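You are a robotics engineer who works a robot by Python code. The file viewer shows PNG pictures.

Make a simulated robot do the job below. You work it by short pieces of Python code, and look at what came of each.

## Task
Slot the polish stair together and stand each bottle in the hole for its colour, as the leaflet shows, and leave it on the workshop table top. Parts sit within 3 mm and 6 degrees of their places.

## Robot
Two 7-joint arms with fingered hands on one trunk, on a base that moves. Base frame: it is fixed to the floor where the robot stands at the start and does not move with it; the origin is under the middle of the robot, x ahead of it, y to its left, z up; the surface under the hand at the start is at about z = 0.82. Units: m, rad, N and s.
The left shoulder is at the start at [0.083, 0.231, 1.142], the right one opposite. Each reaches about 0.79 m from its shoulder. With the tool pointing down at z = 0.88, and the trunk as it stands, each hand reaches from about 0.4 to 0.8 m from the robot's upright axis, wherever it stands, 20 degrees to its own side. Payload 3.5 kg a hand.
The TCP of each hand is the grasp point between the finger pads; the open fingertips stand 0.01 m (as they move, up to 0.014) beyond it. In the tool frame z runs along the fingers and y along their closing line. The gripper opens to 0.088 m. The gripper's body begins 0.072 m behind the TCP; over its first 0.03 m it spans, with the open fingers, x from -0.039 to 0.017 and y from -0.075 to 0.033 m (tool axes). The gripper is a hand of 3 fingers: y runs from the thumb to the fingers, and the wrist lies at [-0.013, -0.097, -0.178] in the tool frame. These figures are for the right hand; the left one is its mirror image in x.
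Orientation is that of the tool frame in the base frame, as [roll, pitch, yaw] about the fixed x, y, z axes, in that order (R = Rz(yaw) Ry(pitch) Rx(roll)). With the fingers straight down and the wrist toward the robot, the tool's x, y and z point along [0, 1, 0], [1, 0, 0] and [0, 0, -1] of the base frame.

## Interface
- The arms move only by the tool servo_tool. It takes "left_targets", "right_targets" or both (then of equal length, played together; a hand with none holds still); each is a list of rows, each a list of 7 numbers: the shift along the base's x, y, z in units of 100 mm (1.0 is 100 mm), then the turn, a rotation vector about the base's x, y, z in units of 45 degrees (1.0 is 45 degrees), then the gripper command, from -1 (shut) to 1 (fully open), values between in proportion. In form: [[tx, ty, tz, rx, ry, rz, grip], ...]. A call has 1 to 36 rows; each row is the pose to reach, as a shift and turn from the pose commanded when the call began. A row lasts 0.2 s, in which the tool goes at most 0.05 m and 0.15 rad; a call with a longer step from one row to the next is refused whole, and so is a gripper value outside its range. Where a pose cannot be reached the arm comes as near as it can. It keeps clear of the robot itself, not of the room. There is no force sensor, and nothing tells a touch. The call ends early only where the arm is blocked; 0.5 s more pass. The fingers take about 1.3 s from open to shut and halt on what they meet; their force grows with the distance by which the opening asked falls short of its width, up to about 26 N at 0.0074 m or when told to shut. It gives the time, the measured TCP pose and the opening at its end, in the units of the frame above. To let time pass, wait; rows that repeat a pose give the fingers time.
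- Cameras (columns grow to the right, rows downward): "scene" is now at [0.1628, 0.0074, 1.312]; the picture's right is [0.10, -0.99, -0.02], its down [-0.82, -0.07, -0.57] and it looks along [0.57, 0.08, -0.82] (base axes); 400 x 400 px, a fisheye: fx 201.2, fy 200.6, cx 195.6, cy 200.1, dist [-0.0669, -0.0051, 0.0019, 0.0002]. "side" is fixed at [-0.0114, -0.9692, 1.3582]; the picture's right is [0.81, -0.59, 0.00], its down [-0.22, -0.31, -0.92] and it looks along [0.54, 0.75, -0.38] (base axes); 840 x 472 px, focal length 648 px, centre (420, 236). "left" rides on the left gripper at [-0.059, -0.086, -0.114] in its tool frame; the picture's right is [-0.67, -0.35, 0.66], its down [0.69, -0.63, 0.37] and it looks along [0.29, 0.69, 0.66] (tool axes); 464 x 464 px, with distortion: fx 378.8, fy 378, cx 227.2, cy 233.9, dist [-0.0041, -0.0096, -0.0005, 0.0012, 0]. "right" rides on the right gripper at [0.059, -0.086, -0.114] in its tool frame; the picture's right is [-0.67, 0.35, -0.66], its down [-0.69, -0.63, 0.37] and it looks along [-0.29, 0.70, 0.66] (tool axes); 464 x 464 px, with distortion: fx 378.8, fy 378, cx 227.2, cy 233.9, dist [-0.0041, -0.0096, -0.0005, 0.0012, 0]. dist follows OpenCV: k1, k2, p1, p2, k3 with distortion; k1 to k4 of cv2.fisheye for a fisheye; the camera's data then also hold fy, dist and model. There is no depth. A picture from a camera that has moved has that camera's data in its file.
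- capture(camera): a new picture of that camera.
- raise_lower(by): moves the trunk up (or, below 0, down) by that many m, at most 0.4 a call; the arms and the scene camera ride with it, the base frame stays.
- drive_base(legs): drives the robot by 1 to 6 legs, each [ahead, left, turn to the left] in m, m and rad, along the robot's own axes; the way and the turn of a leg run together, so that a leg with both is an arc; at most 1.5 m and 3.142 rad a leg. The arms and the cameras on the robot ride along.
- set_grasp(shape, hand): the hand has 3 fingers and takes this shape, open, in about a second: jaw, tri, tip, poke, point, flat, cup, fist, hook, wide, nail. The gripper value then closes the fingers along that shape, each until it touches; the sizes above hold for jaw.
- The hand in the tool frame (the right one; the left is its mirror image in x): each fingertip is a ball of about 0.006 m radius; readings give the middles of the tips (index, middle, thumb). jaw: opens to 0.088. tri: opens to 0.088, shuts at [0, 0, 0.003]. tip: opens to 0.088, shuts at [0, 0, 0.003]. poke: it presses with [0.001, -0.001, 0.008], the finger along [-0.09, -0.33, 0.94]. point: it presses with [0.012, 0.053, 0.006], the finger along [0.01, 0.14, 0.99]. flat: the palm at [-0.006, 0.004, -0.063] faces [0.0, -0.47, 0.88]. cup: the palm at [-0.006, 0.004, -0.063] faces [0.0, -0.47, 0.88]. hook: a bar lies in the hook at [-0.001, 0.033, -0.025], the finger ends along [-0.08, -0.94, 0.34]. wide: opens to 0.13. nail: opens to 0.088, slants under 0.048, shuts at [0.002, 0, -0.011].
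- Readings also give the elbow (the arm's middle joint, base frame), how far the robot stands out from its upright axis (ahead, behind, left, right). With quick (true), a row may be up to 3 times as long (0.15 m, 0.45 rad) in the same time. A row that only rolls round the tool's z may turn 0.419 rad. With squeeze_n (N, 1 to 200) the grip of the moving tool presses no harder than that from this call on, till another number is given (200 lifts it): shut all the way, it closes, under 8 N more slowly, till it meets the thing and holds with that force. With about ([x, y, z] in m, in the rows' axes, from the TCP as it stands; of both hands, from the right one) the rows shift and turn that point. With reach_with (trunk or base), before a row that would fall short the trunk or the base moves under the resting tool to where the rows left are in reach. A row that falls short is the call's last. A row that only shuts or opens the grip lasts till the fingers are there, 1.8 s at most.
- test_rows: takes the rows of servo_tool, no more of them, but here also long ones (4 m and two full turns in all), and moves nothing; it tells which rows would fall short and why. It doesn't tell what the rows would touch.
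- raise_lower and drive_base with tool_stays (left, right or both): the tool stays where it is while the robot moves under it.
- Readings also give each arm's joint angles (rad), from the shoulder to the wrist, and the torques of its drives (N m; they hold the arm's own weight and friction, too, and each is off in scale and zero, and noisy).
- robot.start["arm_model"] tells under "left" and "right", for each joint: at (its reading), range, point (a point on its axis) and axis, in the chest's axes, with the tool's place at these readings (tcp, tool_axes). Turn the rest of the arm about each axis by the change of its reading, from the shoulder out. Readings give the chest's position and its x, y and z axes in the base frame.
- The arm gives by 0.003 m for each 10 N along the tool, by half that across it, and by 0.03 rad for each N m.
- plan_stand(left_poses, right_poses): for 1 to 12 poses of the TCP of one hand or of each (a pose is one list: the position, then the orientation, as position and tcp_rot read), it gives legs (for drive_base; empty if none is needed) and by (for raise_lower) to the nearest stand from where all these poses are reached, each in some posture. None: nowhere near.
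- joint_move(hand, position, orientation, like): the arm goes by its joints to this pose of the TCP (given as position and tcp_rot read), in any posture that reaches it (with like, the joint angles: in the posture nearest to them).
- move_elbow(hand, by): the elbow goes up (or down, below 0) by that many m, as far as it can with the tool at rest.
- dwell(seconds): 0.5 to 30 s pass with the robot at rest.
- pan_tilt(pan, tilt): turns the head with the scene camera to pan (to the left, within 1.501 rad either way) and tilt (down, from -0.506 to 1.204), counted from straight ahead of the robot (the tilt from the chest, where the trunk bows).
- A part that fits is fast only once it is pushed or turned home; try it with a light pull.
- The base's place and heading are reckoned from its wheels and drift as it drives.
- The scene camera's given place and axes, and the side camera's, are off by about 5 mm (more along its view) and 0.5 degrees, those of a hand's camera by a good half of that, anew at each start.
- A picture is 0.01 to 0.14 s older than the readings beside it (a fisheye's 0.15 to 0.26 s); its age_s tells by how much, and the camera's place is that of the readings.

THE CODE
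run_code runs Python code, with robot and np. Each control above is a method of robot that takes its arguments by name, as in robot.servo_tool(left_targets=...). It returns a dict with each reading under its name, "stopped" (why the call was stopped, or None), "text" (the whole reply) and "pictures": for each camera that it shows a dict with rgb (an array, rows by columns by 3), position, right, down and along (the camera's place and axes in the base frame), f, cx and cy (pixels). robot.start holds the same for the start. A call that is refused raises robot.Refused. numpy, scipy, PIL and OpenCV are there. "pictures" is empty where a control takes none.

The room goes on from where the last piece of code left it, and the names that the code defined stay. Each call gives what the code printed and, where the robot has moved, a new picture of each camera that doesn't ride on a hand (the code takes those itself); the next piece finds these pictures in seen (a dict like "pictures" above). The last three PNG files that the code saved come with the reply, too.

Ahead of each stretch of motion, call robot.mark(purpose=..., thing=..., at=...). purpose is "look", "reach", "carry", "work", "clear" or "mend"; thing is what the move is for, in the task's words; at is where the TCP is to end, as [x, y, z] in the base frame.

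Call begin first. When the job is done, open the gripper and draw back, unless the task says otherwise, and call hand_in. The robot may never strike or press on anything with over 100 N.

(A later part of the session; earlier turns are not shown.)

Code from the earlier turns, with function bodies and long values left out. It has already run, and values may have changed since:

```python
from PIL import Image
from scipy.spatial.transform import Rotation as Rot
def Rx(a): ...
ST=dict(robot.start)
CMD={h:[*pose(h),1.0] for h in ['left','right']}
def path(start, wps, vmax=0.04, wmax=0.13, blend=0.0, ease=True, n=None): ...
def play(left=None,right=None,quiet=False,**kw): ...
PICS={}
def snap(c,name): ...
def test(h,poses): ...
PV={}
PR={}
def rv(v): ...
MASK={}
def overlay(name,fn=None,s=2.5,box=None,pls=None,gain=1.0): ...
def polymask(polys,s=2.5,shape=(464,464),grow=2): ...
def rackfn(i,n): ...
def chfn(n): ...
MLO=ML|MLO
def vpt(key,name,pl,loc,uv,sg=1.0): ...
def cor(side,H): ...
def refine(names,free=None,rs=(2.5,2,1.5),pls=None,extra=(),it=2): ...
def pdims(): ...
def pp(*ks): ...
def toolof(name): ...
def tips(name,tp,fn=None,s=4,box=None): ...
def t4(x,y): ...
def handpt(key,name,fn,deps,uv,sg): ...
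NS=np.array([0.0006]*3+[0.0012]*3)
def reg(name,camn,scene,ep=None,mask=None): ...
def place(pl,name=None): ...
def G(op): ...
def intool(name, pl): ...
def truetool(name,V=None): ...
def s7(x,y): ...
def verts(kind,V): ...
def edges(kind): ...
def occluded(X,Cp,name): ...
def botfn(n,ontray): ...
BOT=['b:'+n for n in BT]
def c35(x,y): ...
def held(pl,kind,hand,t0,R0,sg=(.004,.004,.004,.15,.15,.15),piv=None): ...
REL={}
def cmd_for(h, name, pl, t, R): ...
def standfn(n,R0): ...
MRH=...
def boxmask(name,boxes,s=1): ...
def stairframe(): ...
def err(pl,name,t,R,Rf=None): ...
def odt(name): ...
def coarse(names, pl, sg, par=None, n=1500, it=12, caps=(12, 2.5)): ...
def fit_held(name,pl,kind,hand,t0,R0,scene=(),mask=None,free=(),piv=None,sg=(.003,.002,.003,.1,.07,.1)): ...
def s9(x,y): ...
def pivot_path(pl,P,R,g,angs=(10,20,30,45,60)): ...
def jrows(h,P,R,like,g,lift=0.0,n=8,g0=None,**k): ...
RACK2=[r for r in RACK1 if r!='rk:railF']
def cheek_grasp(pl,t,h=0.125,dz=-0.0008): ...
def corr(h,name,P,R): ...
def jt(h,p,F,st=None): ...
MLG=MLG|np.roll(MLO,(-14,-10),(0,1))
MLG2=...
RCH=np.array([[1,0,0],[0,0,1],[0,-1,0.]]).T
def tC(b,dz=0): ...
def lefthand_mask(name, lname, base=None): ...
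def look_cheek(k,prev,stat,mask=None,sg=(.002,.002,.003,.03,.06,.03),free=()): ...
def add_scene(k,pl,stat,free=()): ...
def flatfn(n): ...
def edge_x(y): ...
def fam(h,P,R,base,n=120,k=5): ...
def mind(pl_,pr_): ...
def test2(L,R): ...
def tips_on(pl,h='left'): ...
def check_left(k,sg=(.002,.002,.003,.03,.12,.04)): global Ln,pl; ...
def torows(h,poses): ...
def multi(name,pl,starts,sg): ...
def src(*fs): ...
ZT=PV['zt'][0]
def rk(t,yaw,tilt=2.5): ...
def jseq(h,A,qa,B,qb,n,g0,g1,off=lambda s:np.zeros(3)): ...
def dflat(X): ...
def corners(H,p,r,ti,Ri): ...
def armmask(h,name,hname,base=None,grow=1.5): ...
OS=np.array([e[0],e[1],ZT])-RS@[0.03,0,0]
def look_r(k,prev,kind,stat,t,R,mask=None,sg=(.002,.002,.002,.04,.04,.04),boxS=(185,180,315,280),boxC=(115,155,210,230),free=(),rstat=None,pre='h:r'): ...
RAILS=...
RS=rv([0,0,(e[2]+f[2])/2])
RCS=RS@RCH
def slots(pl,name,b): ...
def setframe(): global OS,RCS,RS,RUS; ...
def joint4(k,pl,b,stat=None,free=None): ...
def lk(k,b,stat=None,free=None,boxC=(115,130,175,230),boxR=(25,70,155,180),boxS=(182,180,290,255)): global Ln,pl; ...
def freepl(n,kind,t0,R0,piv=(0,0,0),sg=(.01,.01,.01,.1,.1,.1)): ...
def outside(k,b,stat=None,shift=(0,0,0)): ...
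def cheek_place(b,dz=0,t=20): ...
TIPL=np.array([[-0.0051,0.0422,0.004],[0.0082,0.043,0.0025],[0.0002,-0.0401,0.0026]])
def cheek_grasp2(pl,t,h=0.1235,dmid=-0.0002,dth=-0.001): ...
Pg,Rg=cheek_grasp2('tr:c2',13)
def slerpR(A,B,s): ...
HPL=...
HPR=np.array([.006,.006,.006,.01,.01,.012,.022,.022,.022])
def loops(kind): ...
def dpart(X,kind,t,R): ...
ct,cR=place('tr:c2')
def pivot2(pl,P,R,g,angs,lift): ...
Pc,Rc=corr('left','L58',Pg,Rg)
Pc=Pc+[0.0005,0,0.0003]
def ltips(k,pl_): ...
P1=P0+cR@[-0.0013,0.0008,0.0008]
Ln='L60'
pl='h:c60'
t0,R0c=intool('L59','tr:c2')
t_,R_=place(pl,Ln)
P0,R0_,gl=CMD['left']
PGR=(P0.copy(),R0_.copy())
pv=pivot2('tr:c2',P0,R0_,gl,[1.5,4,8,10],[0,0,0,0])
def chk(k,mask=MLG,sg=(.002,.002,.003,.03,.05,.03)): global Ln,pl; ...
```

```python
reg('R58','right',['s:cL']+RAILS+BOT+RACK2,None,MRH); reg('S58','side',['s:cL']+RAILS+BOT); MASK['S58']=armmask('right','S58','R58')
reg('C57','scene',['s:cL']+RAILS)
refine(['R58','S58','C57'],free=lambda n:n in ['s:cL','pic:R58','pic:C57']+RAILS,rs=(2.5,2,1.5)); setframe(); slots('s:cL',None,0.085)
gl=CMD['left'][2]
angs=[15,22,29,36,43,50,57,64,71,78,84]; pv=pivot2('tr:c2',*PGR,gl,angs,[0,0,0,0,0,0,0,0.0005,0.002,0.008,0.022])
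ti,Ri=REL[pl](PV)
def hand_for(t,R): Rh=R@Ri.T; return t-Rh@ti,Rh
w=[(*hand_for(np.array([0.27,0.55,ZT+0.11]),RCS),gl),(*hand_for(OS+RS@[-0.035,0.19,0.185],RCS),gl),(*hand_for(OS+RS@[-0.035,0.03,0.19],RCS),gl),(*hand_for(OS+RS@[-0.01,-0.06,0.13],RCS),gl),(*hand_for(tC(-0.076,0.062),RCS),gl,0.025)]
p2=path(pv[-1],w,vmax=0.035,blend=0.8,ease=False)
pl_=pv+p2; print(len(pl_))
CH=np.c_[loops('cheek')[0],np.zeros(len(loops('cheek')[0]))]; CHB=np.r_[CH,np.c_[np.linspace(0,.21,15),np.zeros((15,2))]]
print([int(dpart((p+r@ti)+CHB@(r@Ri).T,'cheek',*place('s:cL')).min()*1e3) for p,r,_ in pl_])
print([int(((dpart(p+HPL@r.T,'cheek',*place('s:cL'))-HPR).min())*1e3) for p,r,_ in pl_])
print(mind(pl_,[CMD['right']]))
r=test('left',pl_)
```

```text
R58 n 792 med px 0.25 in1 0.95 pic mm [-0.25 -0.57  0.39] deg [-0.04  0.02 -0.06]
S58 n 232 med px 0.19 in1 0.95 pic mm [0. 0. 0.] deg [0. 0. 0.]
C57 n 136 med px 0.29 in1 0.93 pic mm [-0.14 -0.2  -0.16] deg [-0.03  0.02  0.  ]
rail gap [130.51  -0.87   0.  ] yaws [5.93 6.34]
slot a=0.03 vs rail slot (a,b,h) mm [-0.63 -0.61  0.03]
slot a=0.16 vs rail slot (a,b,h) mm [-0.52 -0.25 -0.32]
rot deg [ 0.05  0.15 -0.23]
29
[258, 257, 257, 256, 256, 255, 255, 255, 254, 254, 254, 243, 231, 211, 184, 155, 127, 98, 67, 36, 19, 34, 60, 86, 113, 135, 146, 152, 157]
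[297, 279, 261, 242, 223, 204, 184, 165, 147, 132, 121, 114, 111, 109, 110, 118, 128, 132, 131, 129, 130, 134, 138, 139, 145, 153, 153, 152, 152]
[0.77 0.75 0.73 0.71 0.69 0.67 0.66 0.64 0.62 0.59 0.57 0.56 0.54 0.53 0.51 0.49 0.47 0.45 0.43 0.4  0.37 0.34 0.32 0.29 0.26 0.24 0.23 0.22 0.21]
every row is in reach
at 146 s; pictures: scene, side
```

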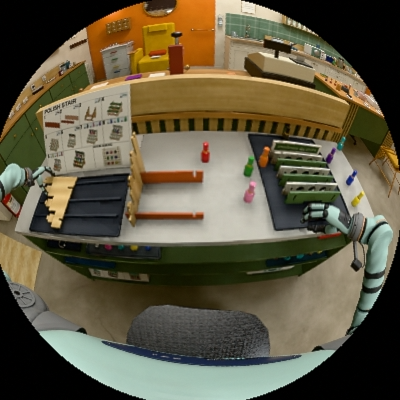

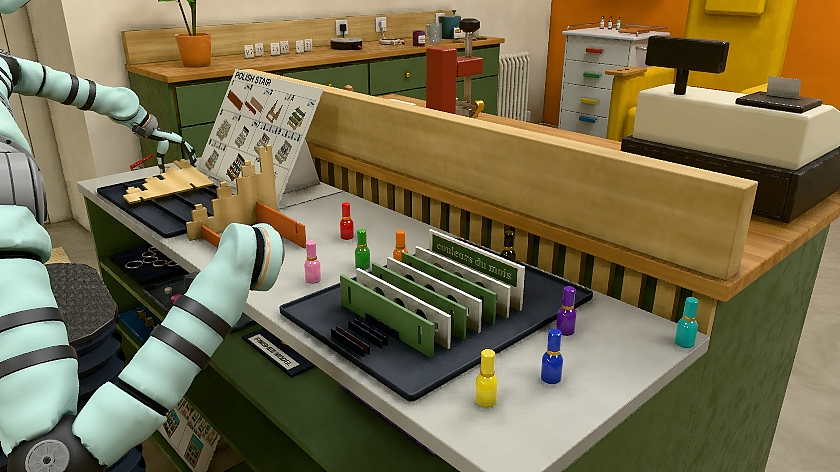

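```python
pl_=pv+path(pv[-1],[(*hand_for(np.array([0.27,0.555,ZT+0.085]),RCS),gl)],vmax=0.022,ease=False)
pl_[-1:]=[( (pl_[-2][0]*0.2+pl_[-1][0]*0.8),pl_[-1][1],gl),pl_[-1]]
robot.mark(purpose='carry',thing='second side cheek',at=[float(x) for x in pl_[-1][0]])
play(left=pl_)
chk(62,sg=(.002,.002,.003,.03,.12,.04)); print(np.degrees(Rot.from_matrix(place(pl,Ln)[1]@RCS.T).as_rotvec()))
```

```text
left pos [0.4404 0.5728 1.0302] err mm [-0.1  1.5  1.4] rot err deg [ 0.   -0.13 -0.07] open 0.0735 q [1.119, 1.393, -0.998, 2.087, 1.115, -2.461, 1.274]
t 149.2
coarse 0.19
L62 n 212 med px 0.20 in1 0.98 pic mm [0. 0. 0.] deg [0. 0. 0.]
h:c62 mm [-0.23 -0.55  0.33] deg [-0.11  1.52  0.2 ]
tips in part frame [[213.8, 117.2, 0.2], [215.3, 131.1, -1.9], [131.6, 121.2, -1.7]]
in-hand tilt 14.5
bottom edge z mm [np.float64(69.2), np.float64(68.9)] [0.2698 0.559  0.9074]
[ 1.4556  0.3074 -0.1174]
at 149 s; pictures: scene, side, a.png
```

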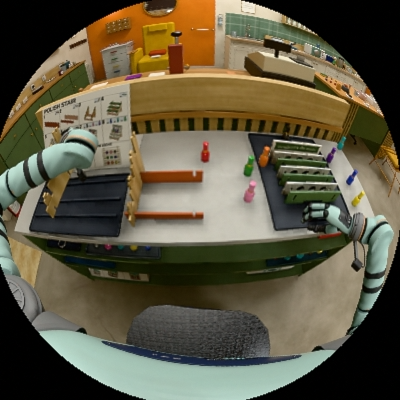

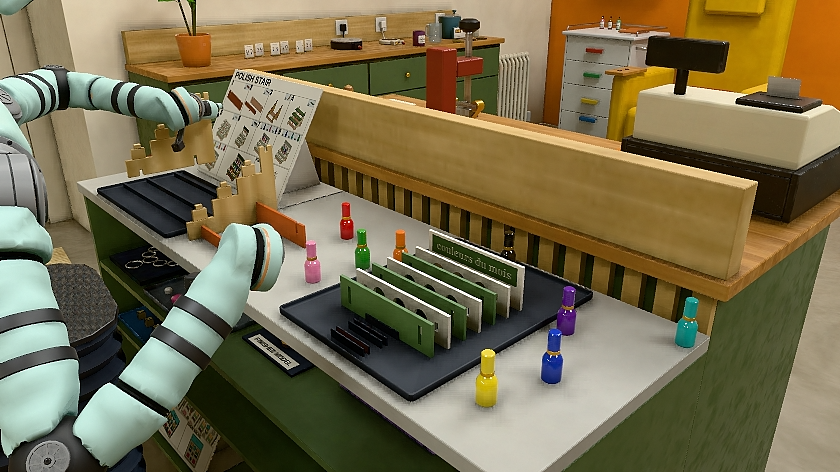

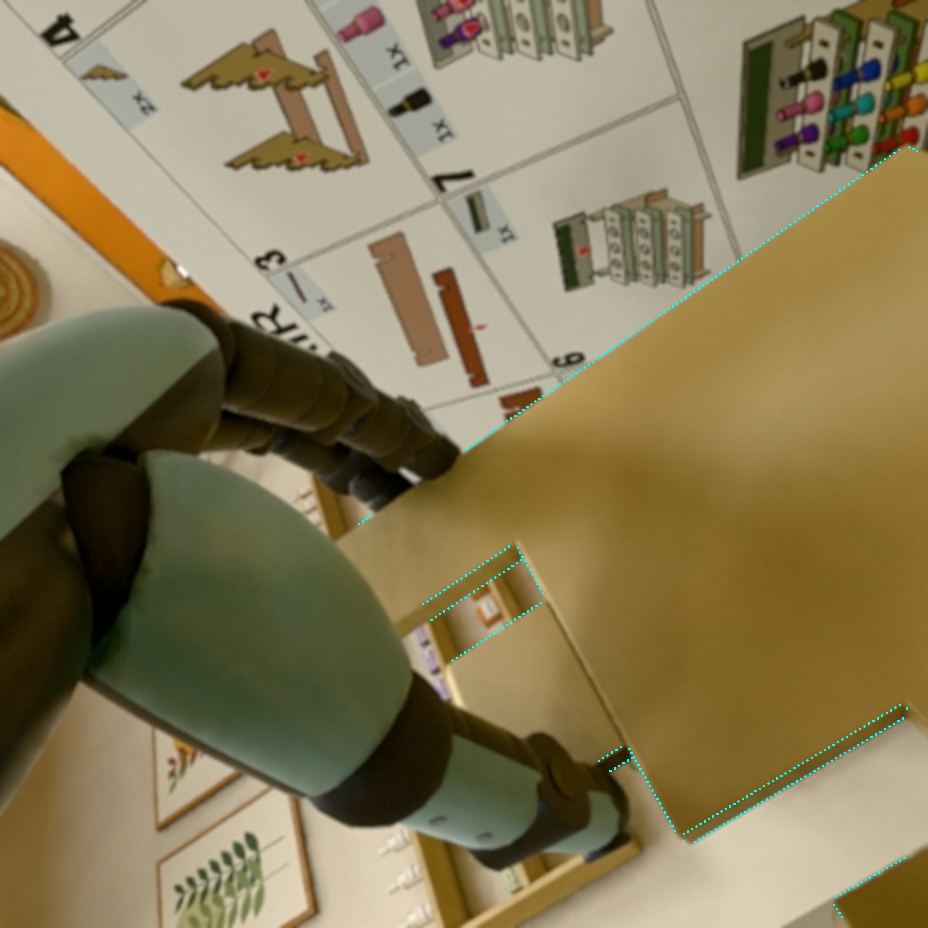

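```python
ti,Ri=REL[pl](PV)
w=[(*hand_for(OS+RS@[-0.04,0.20,0.185],RCS),gl),(*hand_for(OS+RS@[-0.035,0.03,0.195],RCS),gl),(*hand_for(OS+RS@[-0.01,-0.06,0.13],RCS),gl),(*hand_for(tC(-0.076,0.057),RCS),gl,0.022)]
pl_=path(CMD['left'],w,vmax=0.038,blend=0.8); pl_+=[pl_[-1]]; print(len(pl_))
print([int(dpart((p+r@ti)+CHB@(r@Ri).T,'cheek',*place('s:cL')).min()*1e3) for p,r,_ in pl_])
r=test('left',pl_)
if 'every row' in r['text']:
    robot.mark(purpose='carry',thing='second side cheek',at=[float(x) for x in pl_[-1][0]])
    play(left=pl_)
    MLG2_=MLG2; MLG2=MLG
    lk(63,-0.085,stat=RAILS+['s:cL'],boxC=(160,120,220,230),boxR=(20,60,240,270),boxS=(182,150,330,290)); setframe()
```

```text
18
[224, 198, 169, 141, 111, 78, 44, 22, 37, 63, 91, 120, 140, 147, 151, 155, 157, 157]
every row is in reach
left pos [0.5099 0.182  1.0001] err mm [-0.3  0.6 -1. ] rot err deg [0.36 0.15 0.18] open 0.0733 q [2.061, 0.099, -2.032, 1.054, 2.07, -2.433, 1.751]
t 153.6
coarse 0.21
L63 n 207 med px 0.27 in1 0.98 pic mm [0. 0. 0.] deg [0. 0. 0.]
h:c63 mm [-0.68  0.28 -0.18] deg [-0.24  0.47 -0.14]
R63 n 721 med px 0.27 in1 0.91 pic mm [ 0.28 -0.6   0.36] deg [-0.05  0.   -0.01]
L63 n 206 med px 0.29 in1 0.96 pic mm [ 0.99 -0.05  2.01] deg [-0.05  0.02  0.04]
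R63 n 884 med px 0.24 in1 0.97 pic mm [ 0.18 -0.54  0.27] deg [-0.07 -0.01  0.01]
S63 n 142 med px 0.23 in1 0.92 pic mm [0. 0. 0.] deg [0. 0. 0.]
tips in part frame [[213.3, 117.7, -0.3], [214.7, 131.6, -2.5], [131.1, 121.8, -1.3]]
L63 n 206 med px 0.29 in1 0.97 pic mm [0.89 0.   1.86] deg [-0.05  0.02  0.04]
R63 n 884 med px 0.24 in1 0.97 pic mm [ 0.16 -0.51  0.27] deg [-0.07 -0.02  0.  ]
S63 n 129 med px 0.26 in1 0.91 pic mm [0. 0. 0.] deg [0. 0. 0.]
C63 n 130 med px 0.28 in1 0.78 pic mm [ 0.   -0.11 -0.04] deg [-0.02 -0.01 -0.01]
tips in part frame [[213.3, 117.7, -0.3], [214.8, 131.6, -2.5], [131.1, 121.8, -1.3]]
slot a=0.03 vs rail slot (a,b,h) mm [ 3.23 12.77 55.73]
slot a=0.16 vs rail slot (a,b,h) mm [ 2.13 12.16 55.87]
rot deg [ 0.83 -0.06 -0.65]
rail gap [130.41  -0.84   0.  ] yaws [5.89 6.35]
at 154 s; pictures: scene, side, a.png
```

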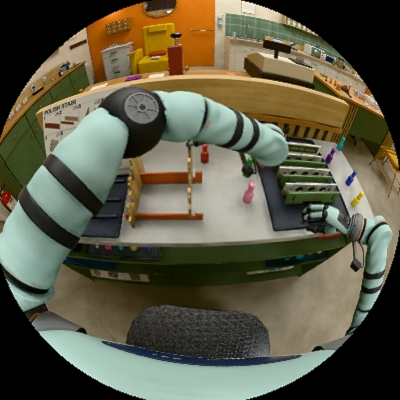

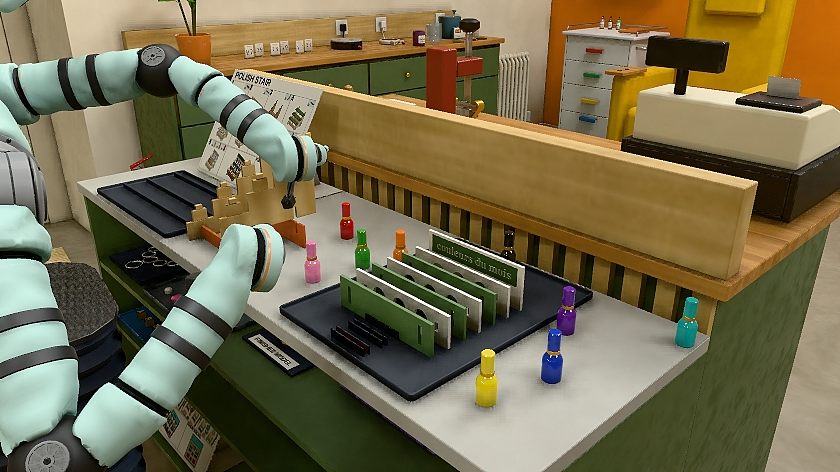

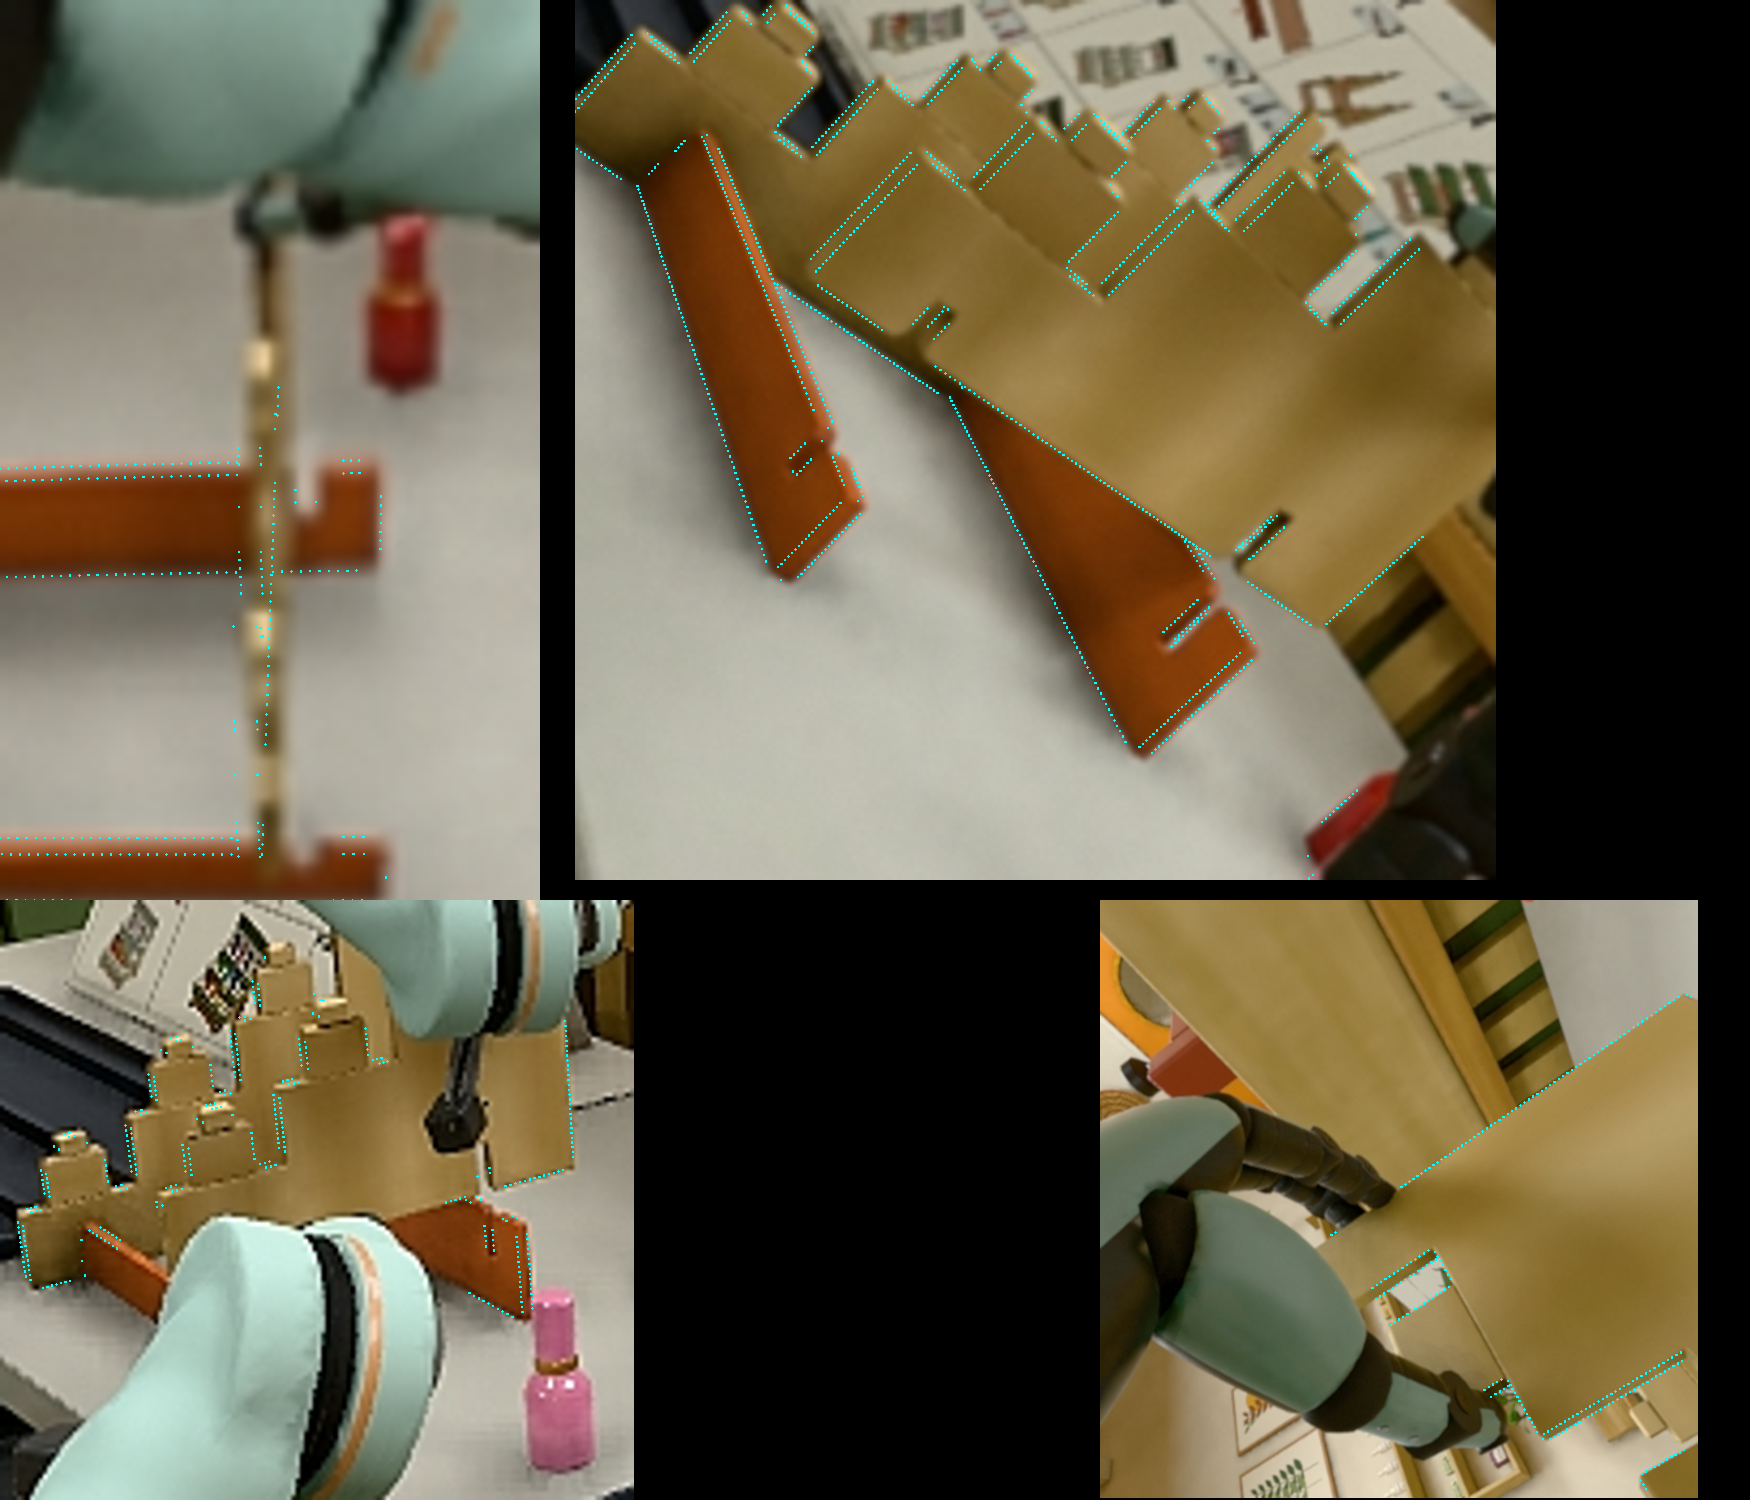

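```python
o=outside(63,-0.085,stat=RAILS+['s:cL'],shift=(-0.002,-0.004,0.001))
t1,R1=place('w:c63'); t2,R2=place('h:c63','L63'); print('diff at grip',((t1+R1@[.17,.124,0]-t2-R2@[.17,.124,0])@RS*1e3).round(2))
im=Image.new('RGB',(1750,1500))
im.paste(overlay('C63w',s=9,box=(160,130,220,230)),(0,0)); im.paste(overlay('R63w',s=4.5,box=(20,60,260,255)),(575,0)); im.paste(overlay('S63w',s=5,box=(182,150,330,270)),(0,900)); im.save('a.png')
print(NS)
```

```text
R63w n 713 med px 0.27 in1 0.93 pic mm [ 0.25 -0.61  0.3 ] deg [-0.06 -0.   -0.01]
S63w n 83 med px 0.22 in1 0.88 pic mm [0. 0. 0.] deg [0. 0. 0.]
C63w n 112 med px 0.27 in1 0.80 pic mm [ 0.07 -0.11 -0.07] deg [-0.02 -0.01 -0.01]
R63w n 881 med px 0.23 in1 0.96 pic mm [ 0.17 -0.53  0.29] deg [-0.07 -0.01  0.  ]
S63w n 129 med px 0.26 in1 0.89 pic mm [0. 0. 0.] deg [0. 0. 0.]
C63w n 133 med px 0.35 in1 0.74 pic mm [-0.17 -0.12  0.06] deg [-0.02  0.   -0.  ]
slot a=0.03 vs rail slot (a,b,h) mm [ 3.07 12.36 56.05]
slot a=0.16 vs rail slot (a,b,h) mm [ 1.98 11.8  55.81]
rot deg [ 0.44  0.1  -0.62]
diff at grip [ 0.22  0.49 -0.08]
[0.0006 0.0006 0.0006 0.0012 0.0012 0.0012]
at 154 s; pictures: a.png
```

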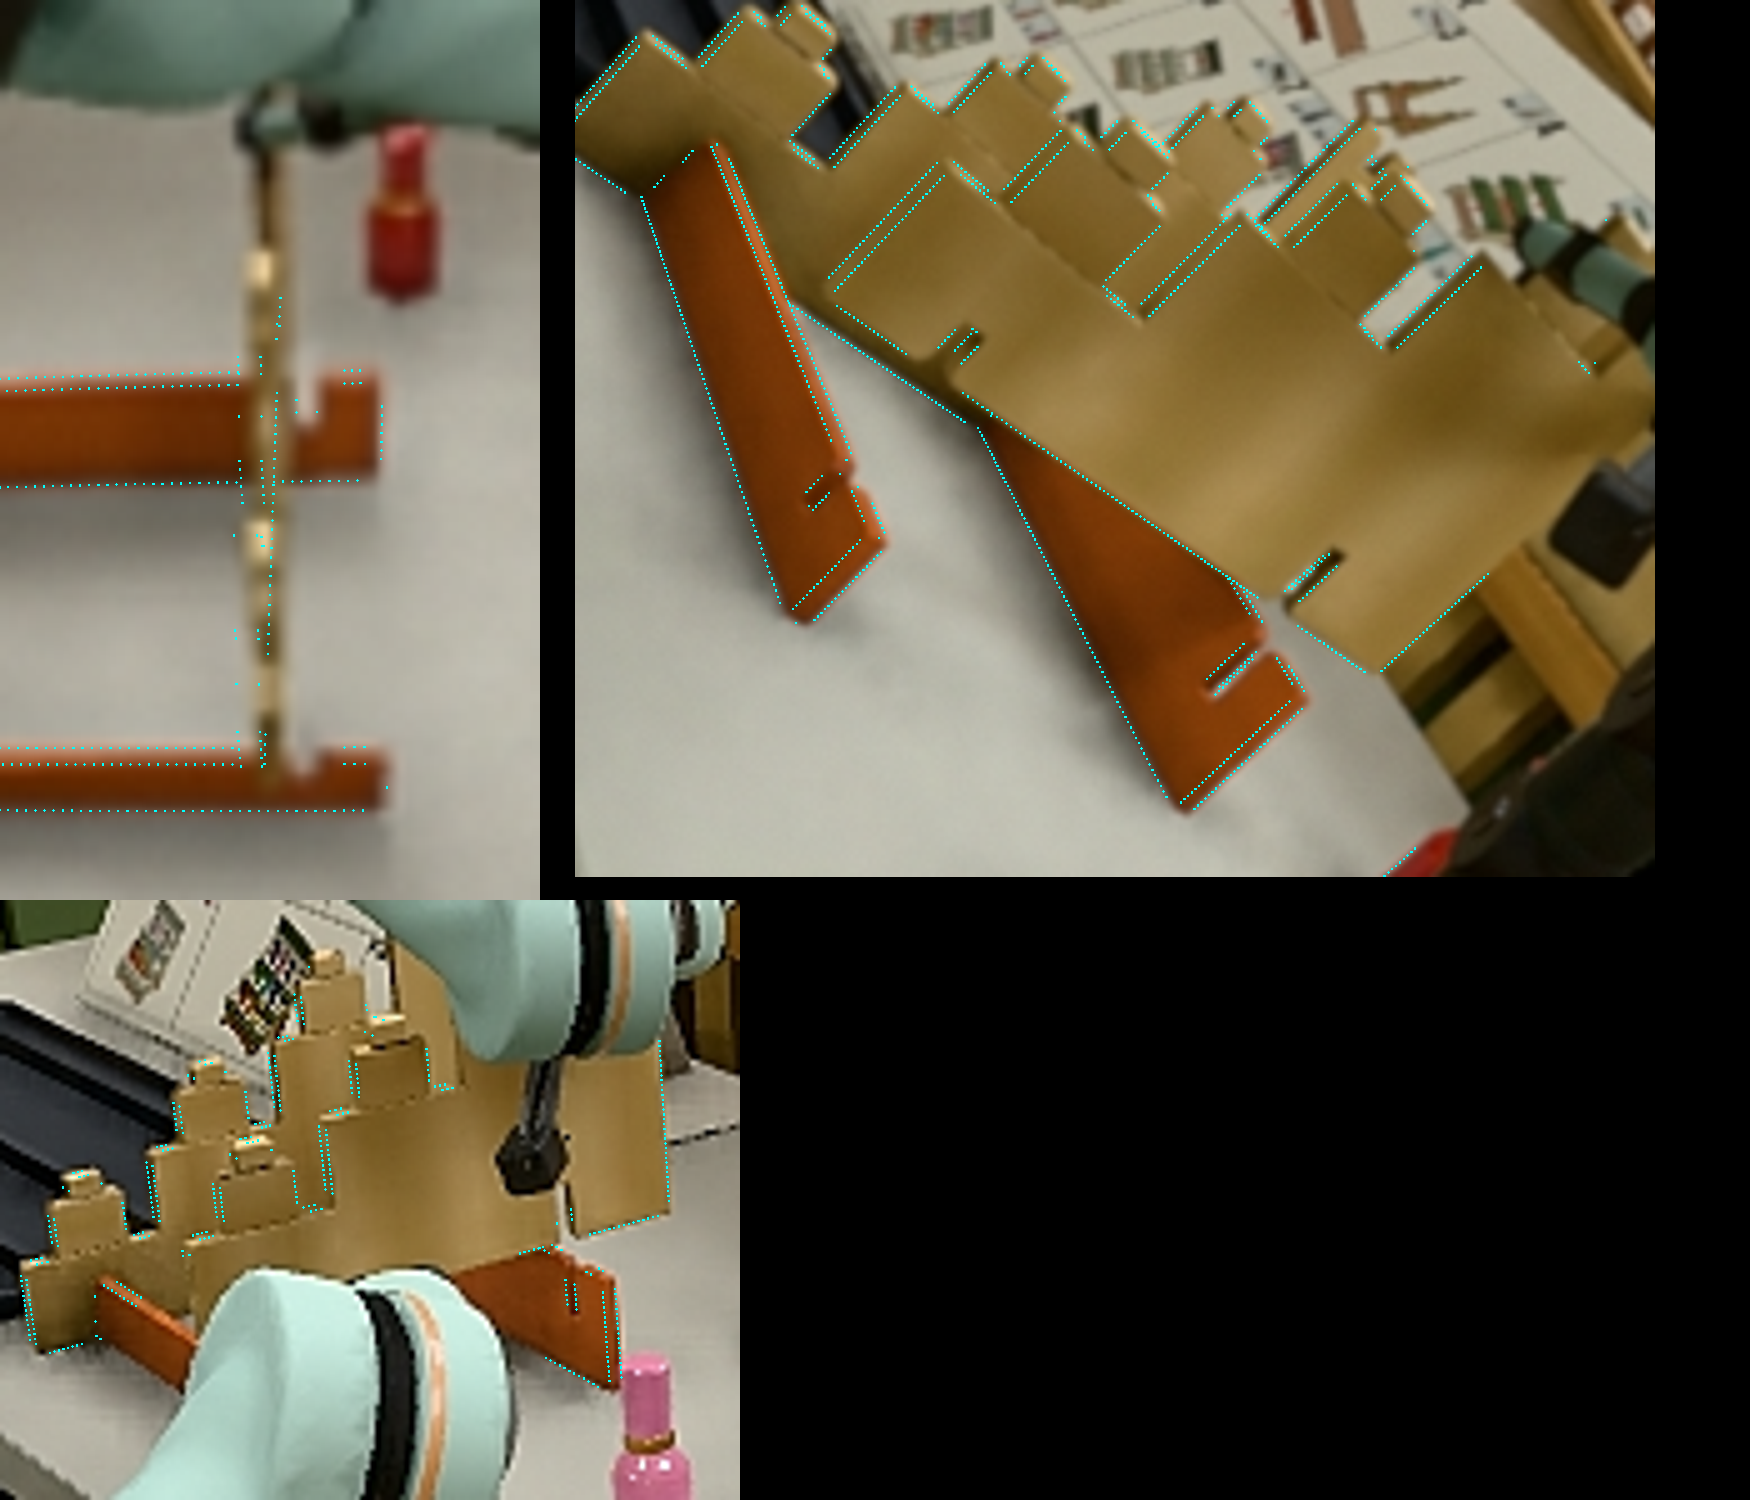

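```python
t0,R0=place('w:c63')
for db in (0,-0.002,-0.004):
    freepl('w:t','cheek',t0+RS@[db*0.55,db,-db*0.3],R0,(.12,.05,0),sg=(.01,.00001,.01,.0001,.1,.0001))
    for o,camn in (('R63','right'),('S63','side')):
        nm=o+'t'; PICS[nm]=dict(PICS[o]); reg(nm,camn,['w:t'],None,MASK[o]); PV['pic:'+nm][:]=PV['pic:'+o+'w']
    refine(['R63t','S63t'],free=lambda m:m=='w:t',rs=(2.5,2,1.5),it=3); slots('w:t',None,-0.085)
snap('scene','C63b'); print(PICS['C63b'].get('age_s'),PICS['C63b']['position']-PICS['C63']['position'])
im=Image.new('RGB',(1750,1000))
im.paste(Image.fromarray(PICS['C63']['rgb']).crop((175,130,210,230)).resize((350,1000),Image.BICUBIC),(0,0)); im.paste(Image.fromarray(PICS['C63b']['rgb']).crop((175,130,210,230)).resize((350,1000),Image.BICUBIC),(350,0)); im.paste(overlay('R63t',s=5,box=(60,70,270,230)),(700,0)); im.save('a.png')
```

```text
R63t n 150 med px 0.18 in1 0.95 pic mm [ 0.17 -0.53  0.29] deg [-0.07 -0.01  0.  ]
S63t n 46 med px 0.30 in1 0.96 pic mm [0. 0. 0.] deg [0. 0. 0.]
slot a=0.03 vs rail slot (a,b,h) mm [ 3.09 12.36 55.95]
slot a=0.16 vs rail slot (a,b,h) mm [ 2.   11.8  55.74]
rot deg [ 0.44  0.09 -0.62]
R63t n 151 med px 0.26 in1 0.96 pic mm [ 0.17 -0.53  0.29] deg [-0.07 -0.01  0.  ]
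S63t n 45 med px 0.42 in1 0.93 pic mm [0. 0. 0.] deg [0. 0. 0.]
slot a=0.03 vs rail slot (a,b,h) mm [ 1.76 10.39 56.49]
slot a=0.16 vs rail slot (a,b,h) mm [ 0.67  9.83 56.42]
rot deg [ 0.43  0.03 -0.62]
R63t n 148 med px 0.32 in1 0.95 pic mm [ 0.17 -0.53  0.29] deg [-0.07 -0.01  0.  ]
S63t n 47 med px 0.46 in1 0.91 pic mm [0. 0. 0.] deg [0. 0. 0.]
slot a=0.03 vs rail slot (a,b,h) mm [ 0.49  8.4  57.45]
slot a=0.16 vs rail slot (a,b,h) mm [-0.6   7.85 57.57]
rot deg [ 0.42 -0.05 -0.62]
0.181 [0. 0. 0.]
at 154 s; pictures: a.png
```

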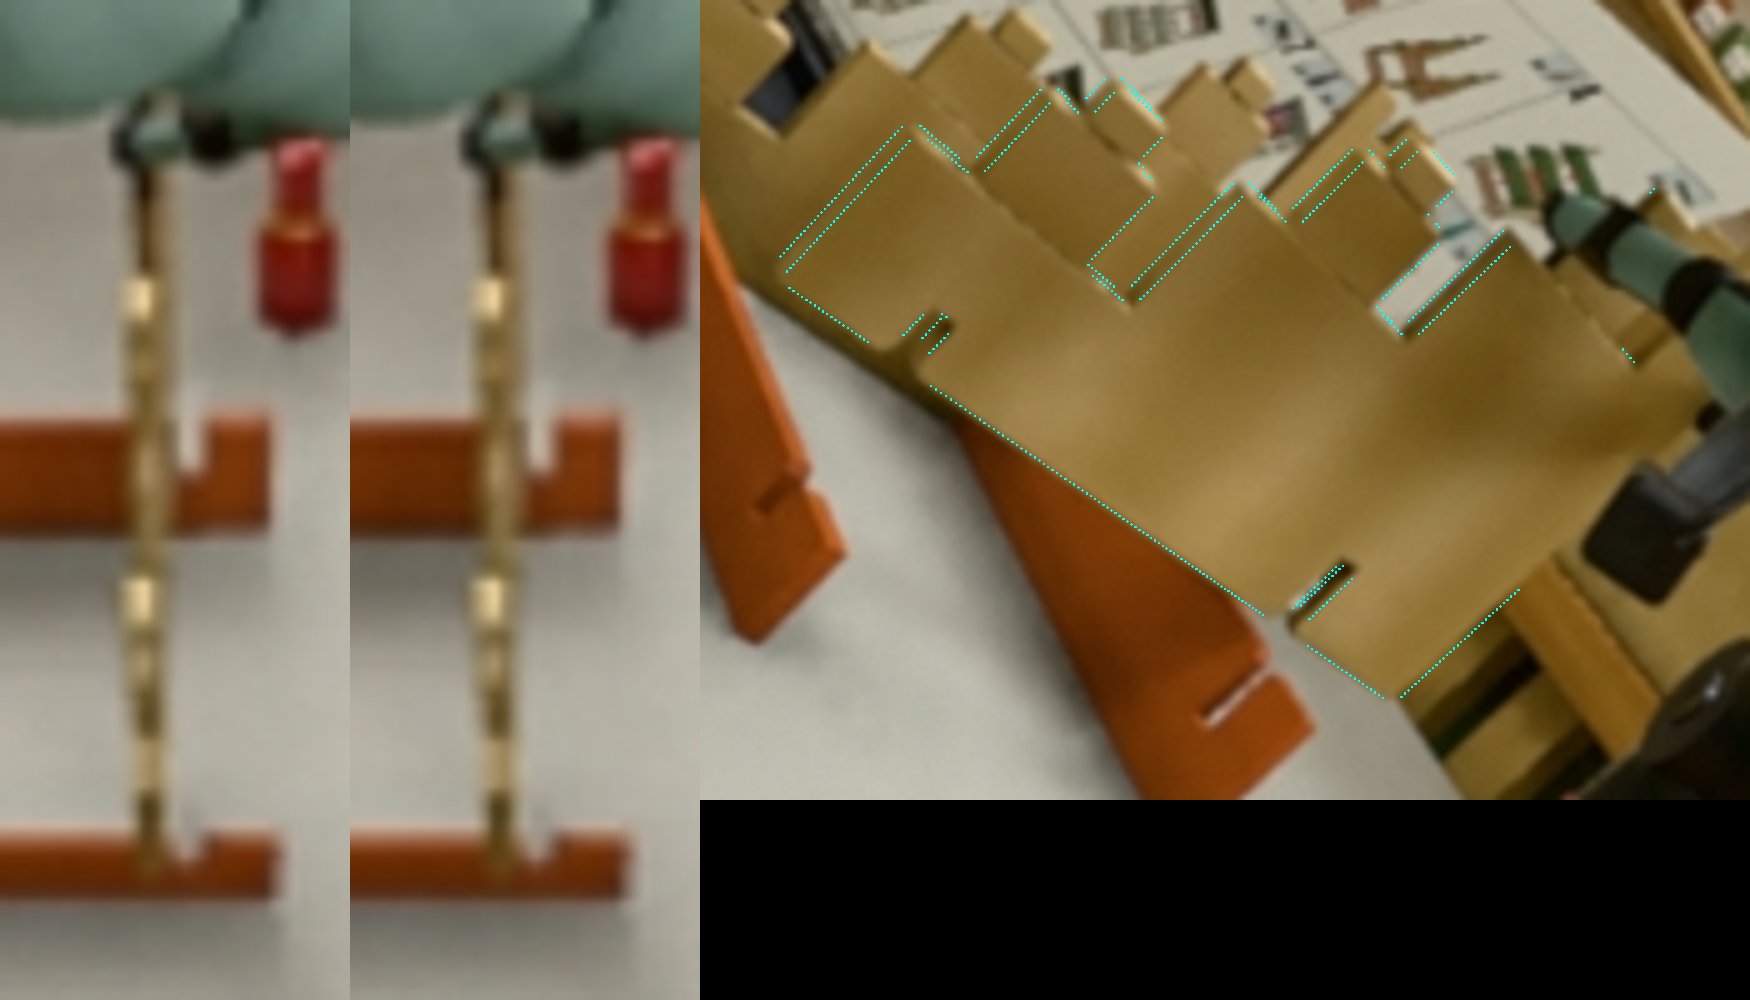

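```python
t_,R_=place(pl,Ln); P0,R0_,gl=CMD['left']
Pl,Rl=cmd_for('left',Ln,pl,tC(-0.074,0.0535)+RS@[0.0006,0,0],RCS); print((Pl-P0)@RS)
pl_=path(CMD['left'],[(Pl,Rl,gl)],n=2); pl_+=[pl_[-1]]*2
robot.mark(purpose='carry',thing='second side cheek',at=[float(x) for x in Pl])
play(left=pl_)
BX=dict(stat=RAILS+['s:cL'],boxC=(160,130,220,230),boxR=(20,60,260,255),boxS=(182,150,330,290))
lk(64,-0.085,**BX); setframe()
```

```text
[-0.0019  0.0007 -0.0023]
left pos [0.5079 0.1818 0.9993] err mm [-0.4 -0.1  0.5] rot err deg [-0.05 -0.11 -0.1 ] open 0.0731 q [2.065, 0.103, -2.03, 1.059, 2.084, -2.426, 1.766]
t 154.5
coarse 0.22
L64 n 197 med px 0.26 in1 0.96 pic mm [0. 0. 0.] deg [0. 0. 0.]
h:c64 mm [-0.14 -0.21 -0.38] deg [ 0.39 -0.65 -0.22]
R64 n 715 med px 0.27 in1 0.90 pic mm [ 0.36 -0.61  0.44] deg [-0.05  0.02 -0.02]
L64 n 197 med px 0.29 in1 0.96 pic mm [0.54 0.22 1.66] deg [0.03 0.06 0.06]
R64 n 873 med px 0.25 in1 0.96 pic mm [ 0.22 -0.48  0.29] deg [-0.09 -0.   -0.  ]
S64 n 147 med px 0.22 in1 0.93 pic mm [0. 0. 0.] deg [0. 0. 0.]
tips in part frame [[213.5, 117.7, -0.4], [215.0, 131.6, -2.5], [131.3, 122.0, -1.9]]
L64 n 196 med px 0.28 in1 0.96 pic mm [0.65 0.18 2.  ] deg [0.02 0.06 0.05]
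R64 n 874 med px 0.25 in1 0.96 pic mm [ 0.2  -0.47  0.28] deg [-0.09 -0.01  0.  ]
S64 n 133 med px 0.24 in1 0.92 pic mm [0. 0. 0.] deg [0. 0. 0.]
C64 n 145 med px 0.31 in1 0.83 pic mm [ 0.08 -0.05 -0.22] deg [-0.01 -0.   -0.01]
tips in part frame [[213.5, 117.7, -0.4], [215.0, 131.6, -2.5], [131.2, 121.9, -1.8]]
slot a=0.03 vs rail slot (a,b,h) mm [ 0.69  6.04 53.76]
slot a=0.16 vs rail slot (a,b,h) mm [-0.4   7.31 54.49]
rot deg [-0.95 -0.33  0.16]
rail gap [130.46  -0.98   0.  ] yaws [5.93 6.36]
at 155 s; pictures: scene, side, a.png
```

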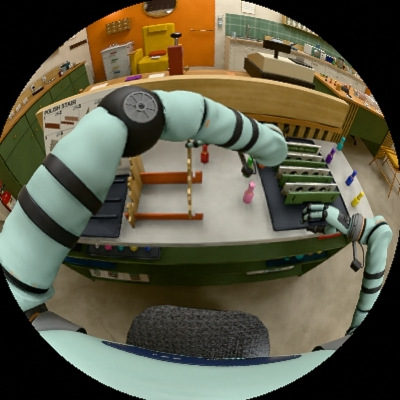

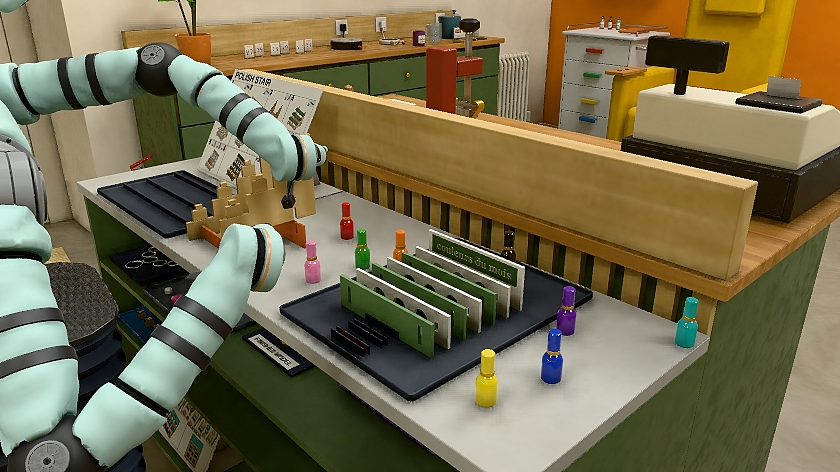

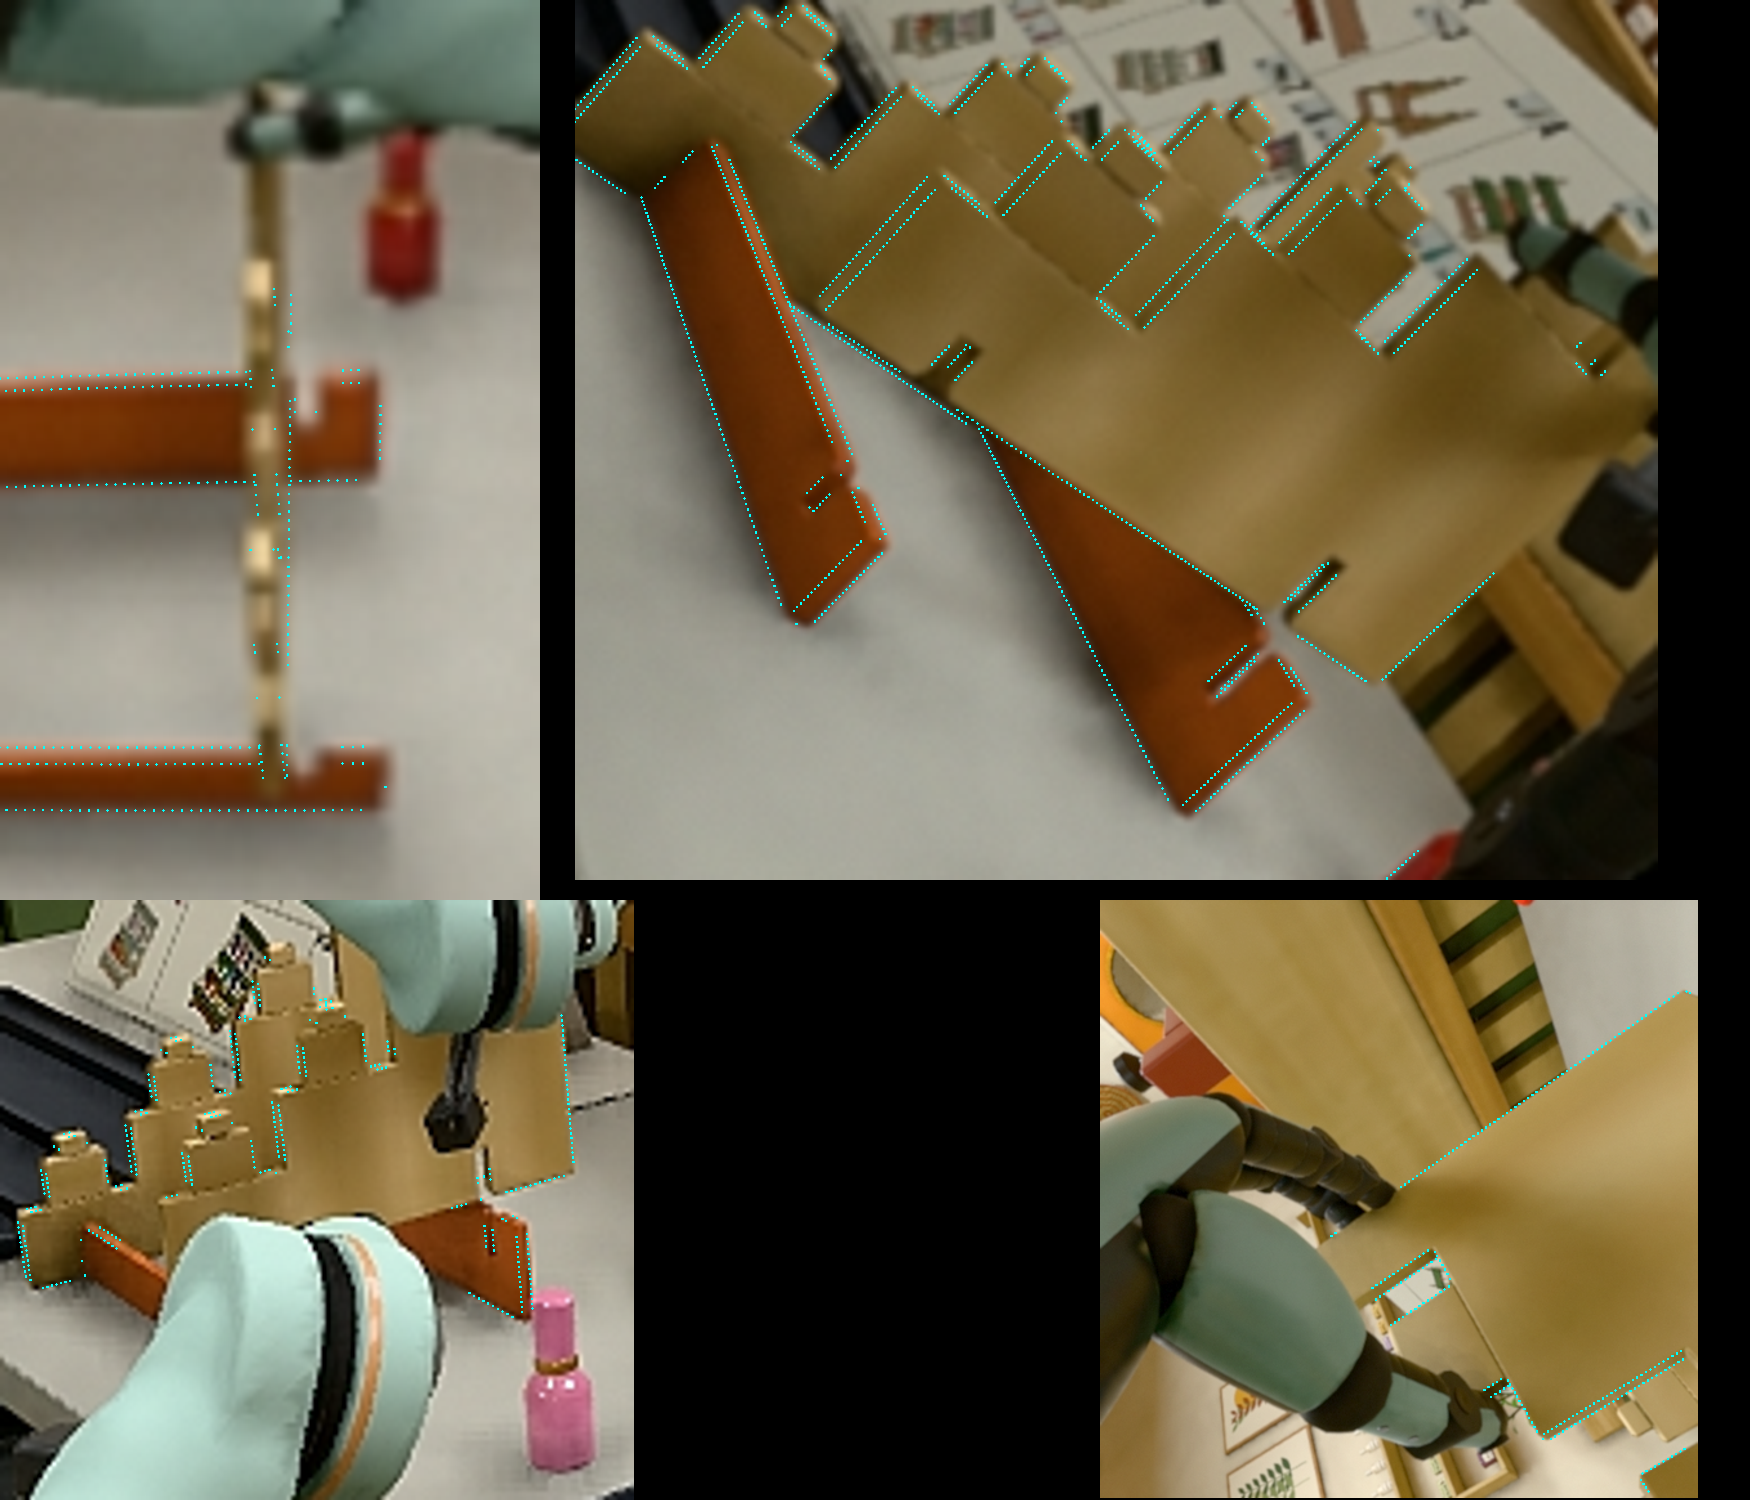

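```python
P0,R0_,gl=CMD['left']
Pl,Rl=cmd_for('left',Ln,pl,tC(-0.0855,0.029)+RS@[0.0002,0,0],RS@Rx(-0.45)@RCH); d=(Pl-P0)@RS; print(d)
pl_=[]
for dz,fb in zip([2.5,5,7.5,10.5,14,17.5,21,24,25.3,25.3],[0,0,0,0.1,0.3,0.55,0.8,0.95,1,1]):
    s=dz/25.3; pl_.append((P0+RS@[d[0]*min(1,3*s),d[1]*fb,d[2]*s],slerpR(R0_,Rl,min(1,2*s)),gl))
robot.mark(purpose='carry',thing='second side cheek',at=[float(x) for x in Pl])
play(left=pl_)
lk(65,-0.085,**BX); setframe()
```

```text
[ 0.0008 -0.0089 -0.0256]
left pos [0.5108 0.1735 0.9725] err mm [ 0.8  0.4 -0.7] rot err deg [0.07 0.11 0.09] open 0.0731 q [1.995, 0.037, -2.035, 0.956, 2.037, -2.41, 1.733]
t 156.6
coarse 0.2
L65 n 197 med px 0.28 in1 0.99 pic mm [0. 0. 0.] deg [0. 0. 0.]
h:c65 mm [-0.06  0.03  0.12] deg [0.05 0.08 0.  ]
R65 n 710 med px 0.28 in1 0.89 pic mm [ 0.31 -0.6   0.37] deg [-0.06  0.01 -0.02]
L65 n 197 med px 0.27 in1 0.98 pic mm [0.62 0.03 2.56] deg [ 0.01  0.03 -0.03]
R65 n 863 med px 0.24 in1 0.96 pic mm [ 0.11 -0.6   0.16] deg [-0.08 -0.02  0.  ]
S65 n 119 med px 0.24 in1 0.92 pic mm [0. 0. 0.] deg [0. 0. 0.]
tips in part frame [[213.4, 117.8, -0.3], [214.8, 131.7, -2.4], [131.1, 122.0, -1.6]]
L65 n 196 med px 0.26 in1 0.98 pic mm [-0.06  0.36  1.93] deg [ 0.01 -0.02 -0.04]
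R65 n 866 med px 0.24 in1 0.96 pic mm [ 0.09 -0.52  0.25] deg [-0.09 -0.03  0.  ]
S65 n 101 med px 0.22 in1 0.92 pic mm [0. 0. 0.] deg [0. 0. 0.]
C65 n 86 med px 0.23 in1 0.83 pic mm [-0.01 -0.16 -0.09] deg [-0.03 -0.   -0.01]
tips in part frame [[213.4, 117.8, -0.3], [214.9, 131.7, -2.3], [131.2, 122.0, -1.7]]
slot a=0.03 vs rail slot (a,b,h) mm [ 0.72 -1.24 29.23]
slot a=0.16 vs rail slot (a,b,h) mm [ 0.    0.49 28.64]
rot deg [-0.36  0.26  0.29]
rail gap [130.3   -0.74   0.  ] yaws [5.86 6.14]
at 157 s; pictures: scene, side, a.png
```

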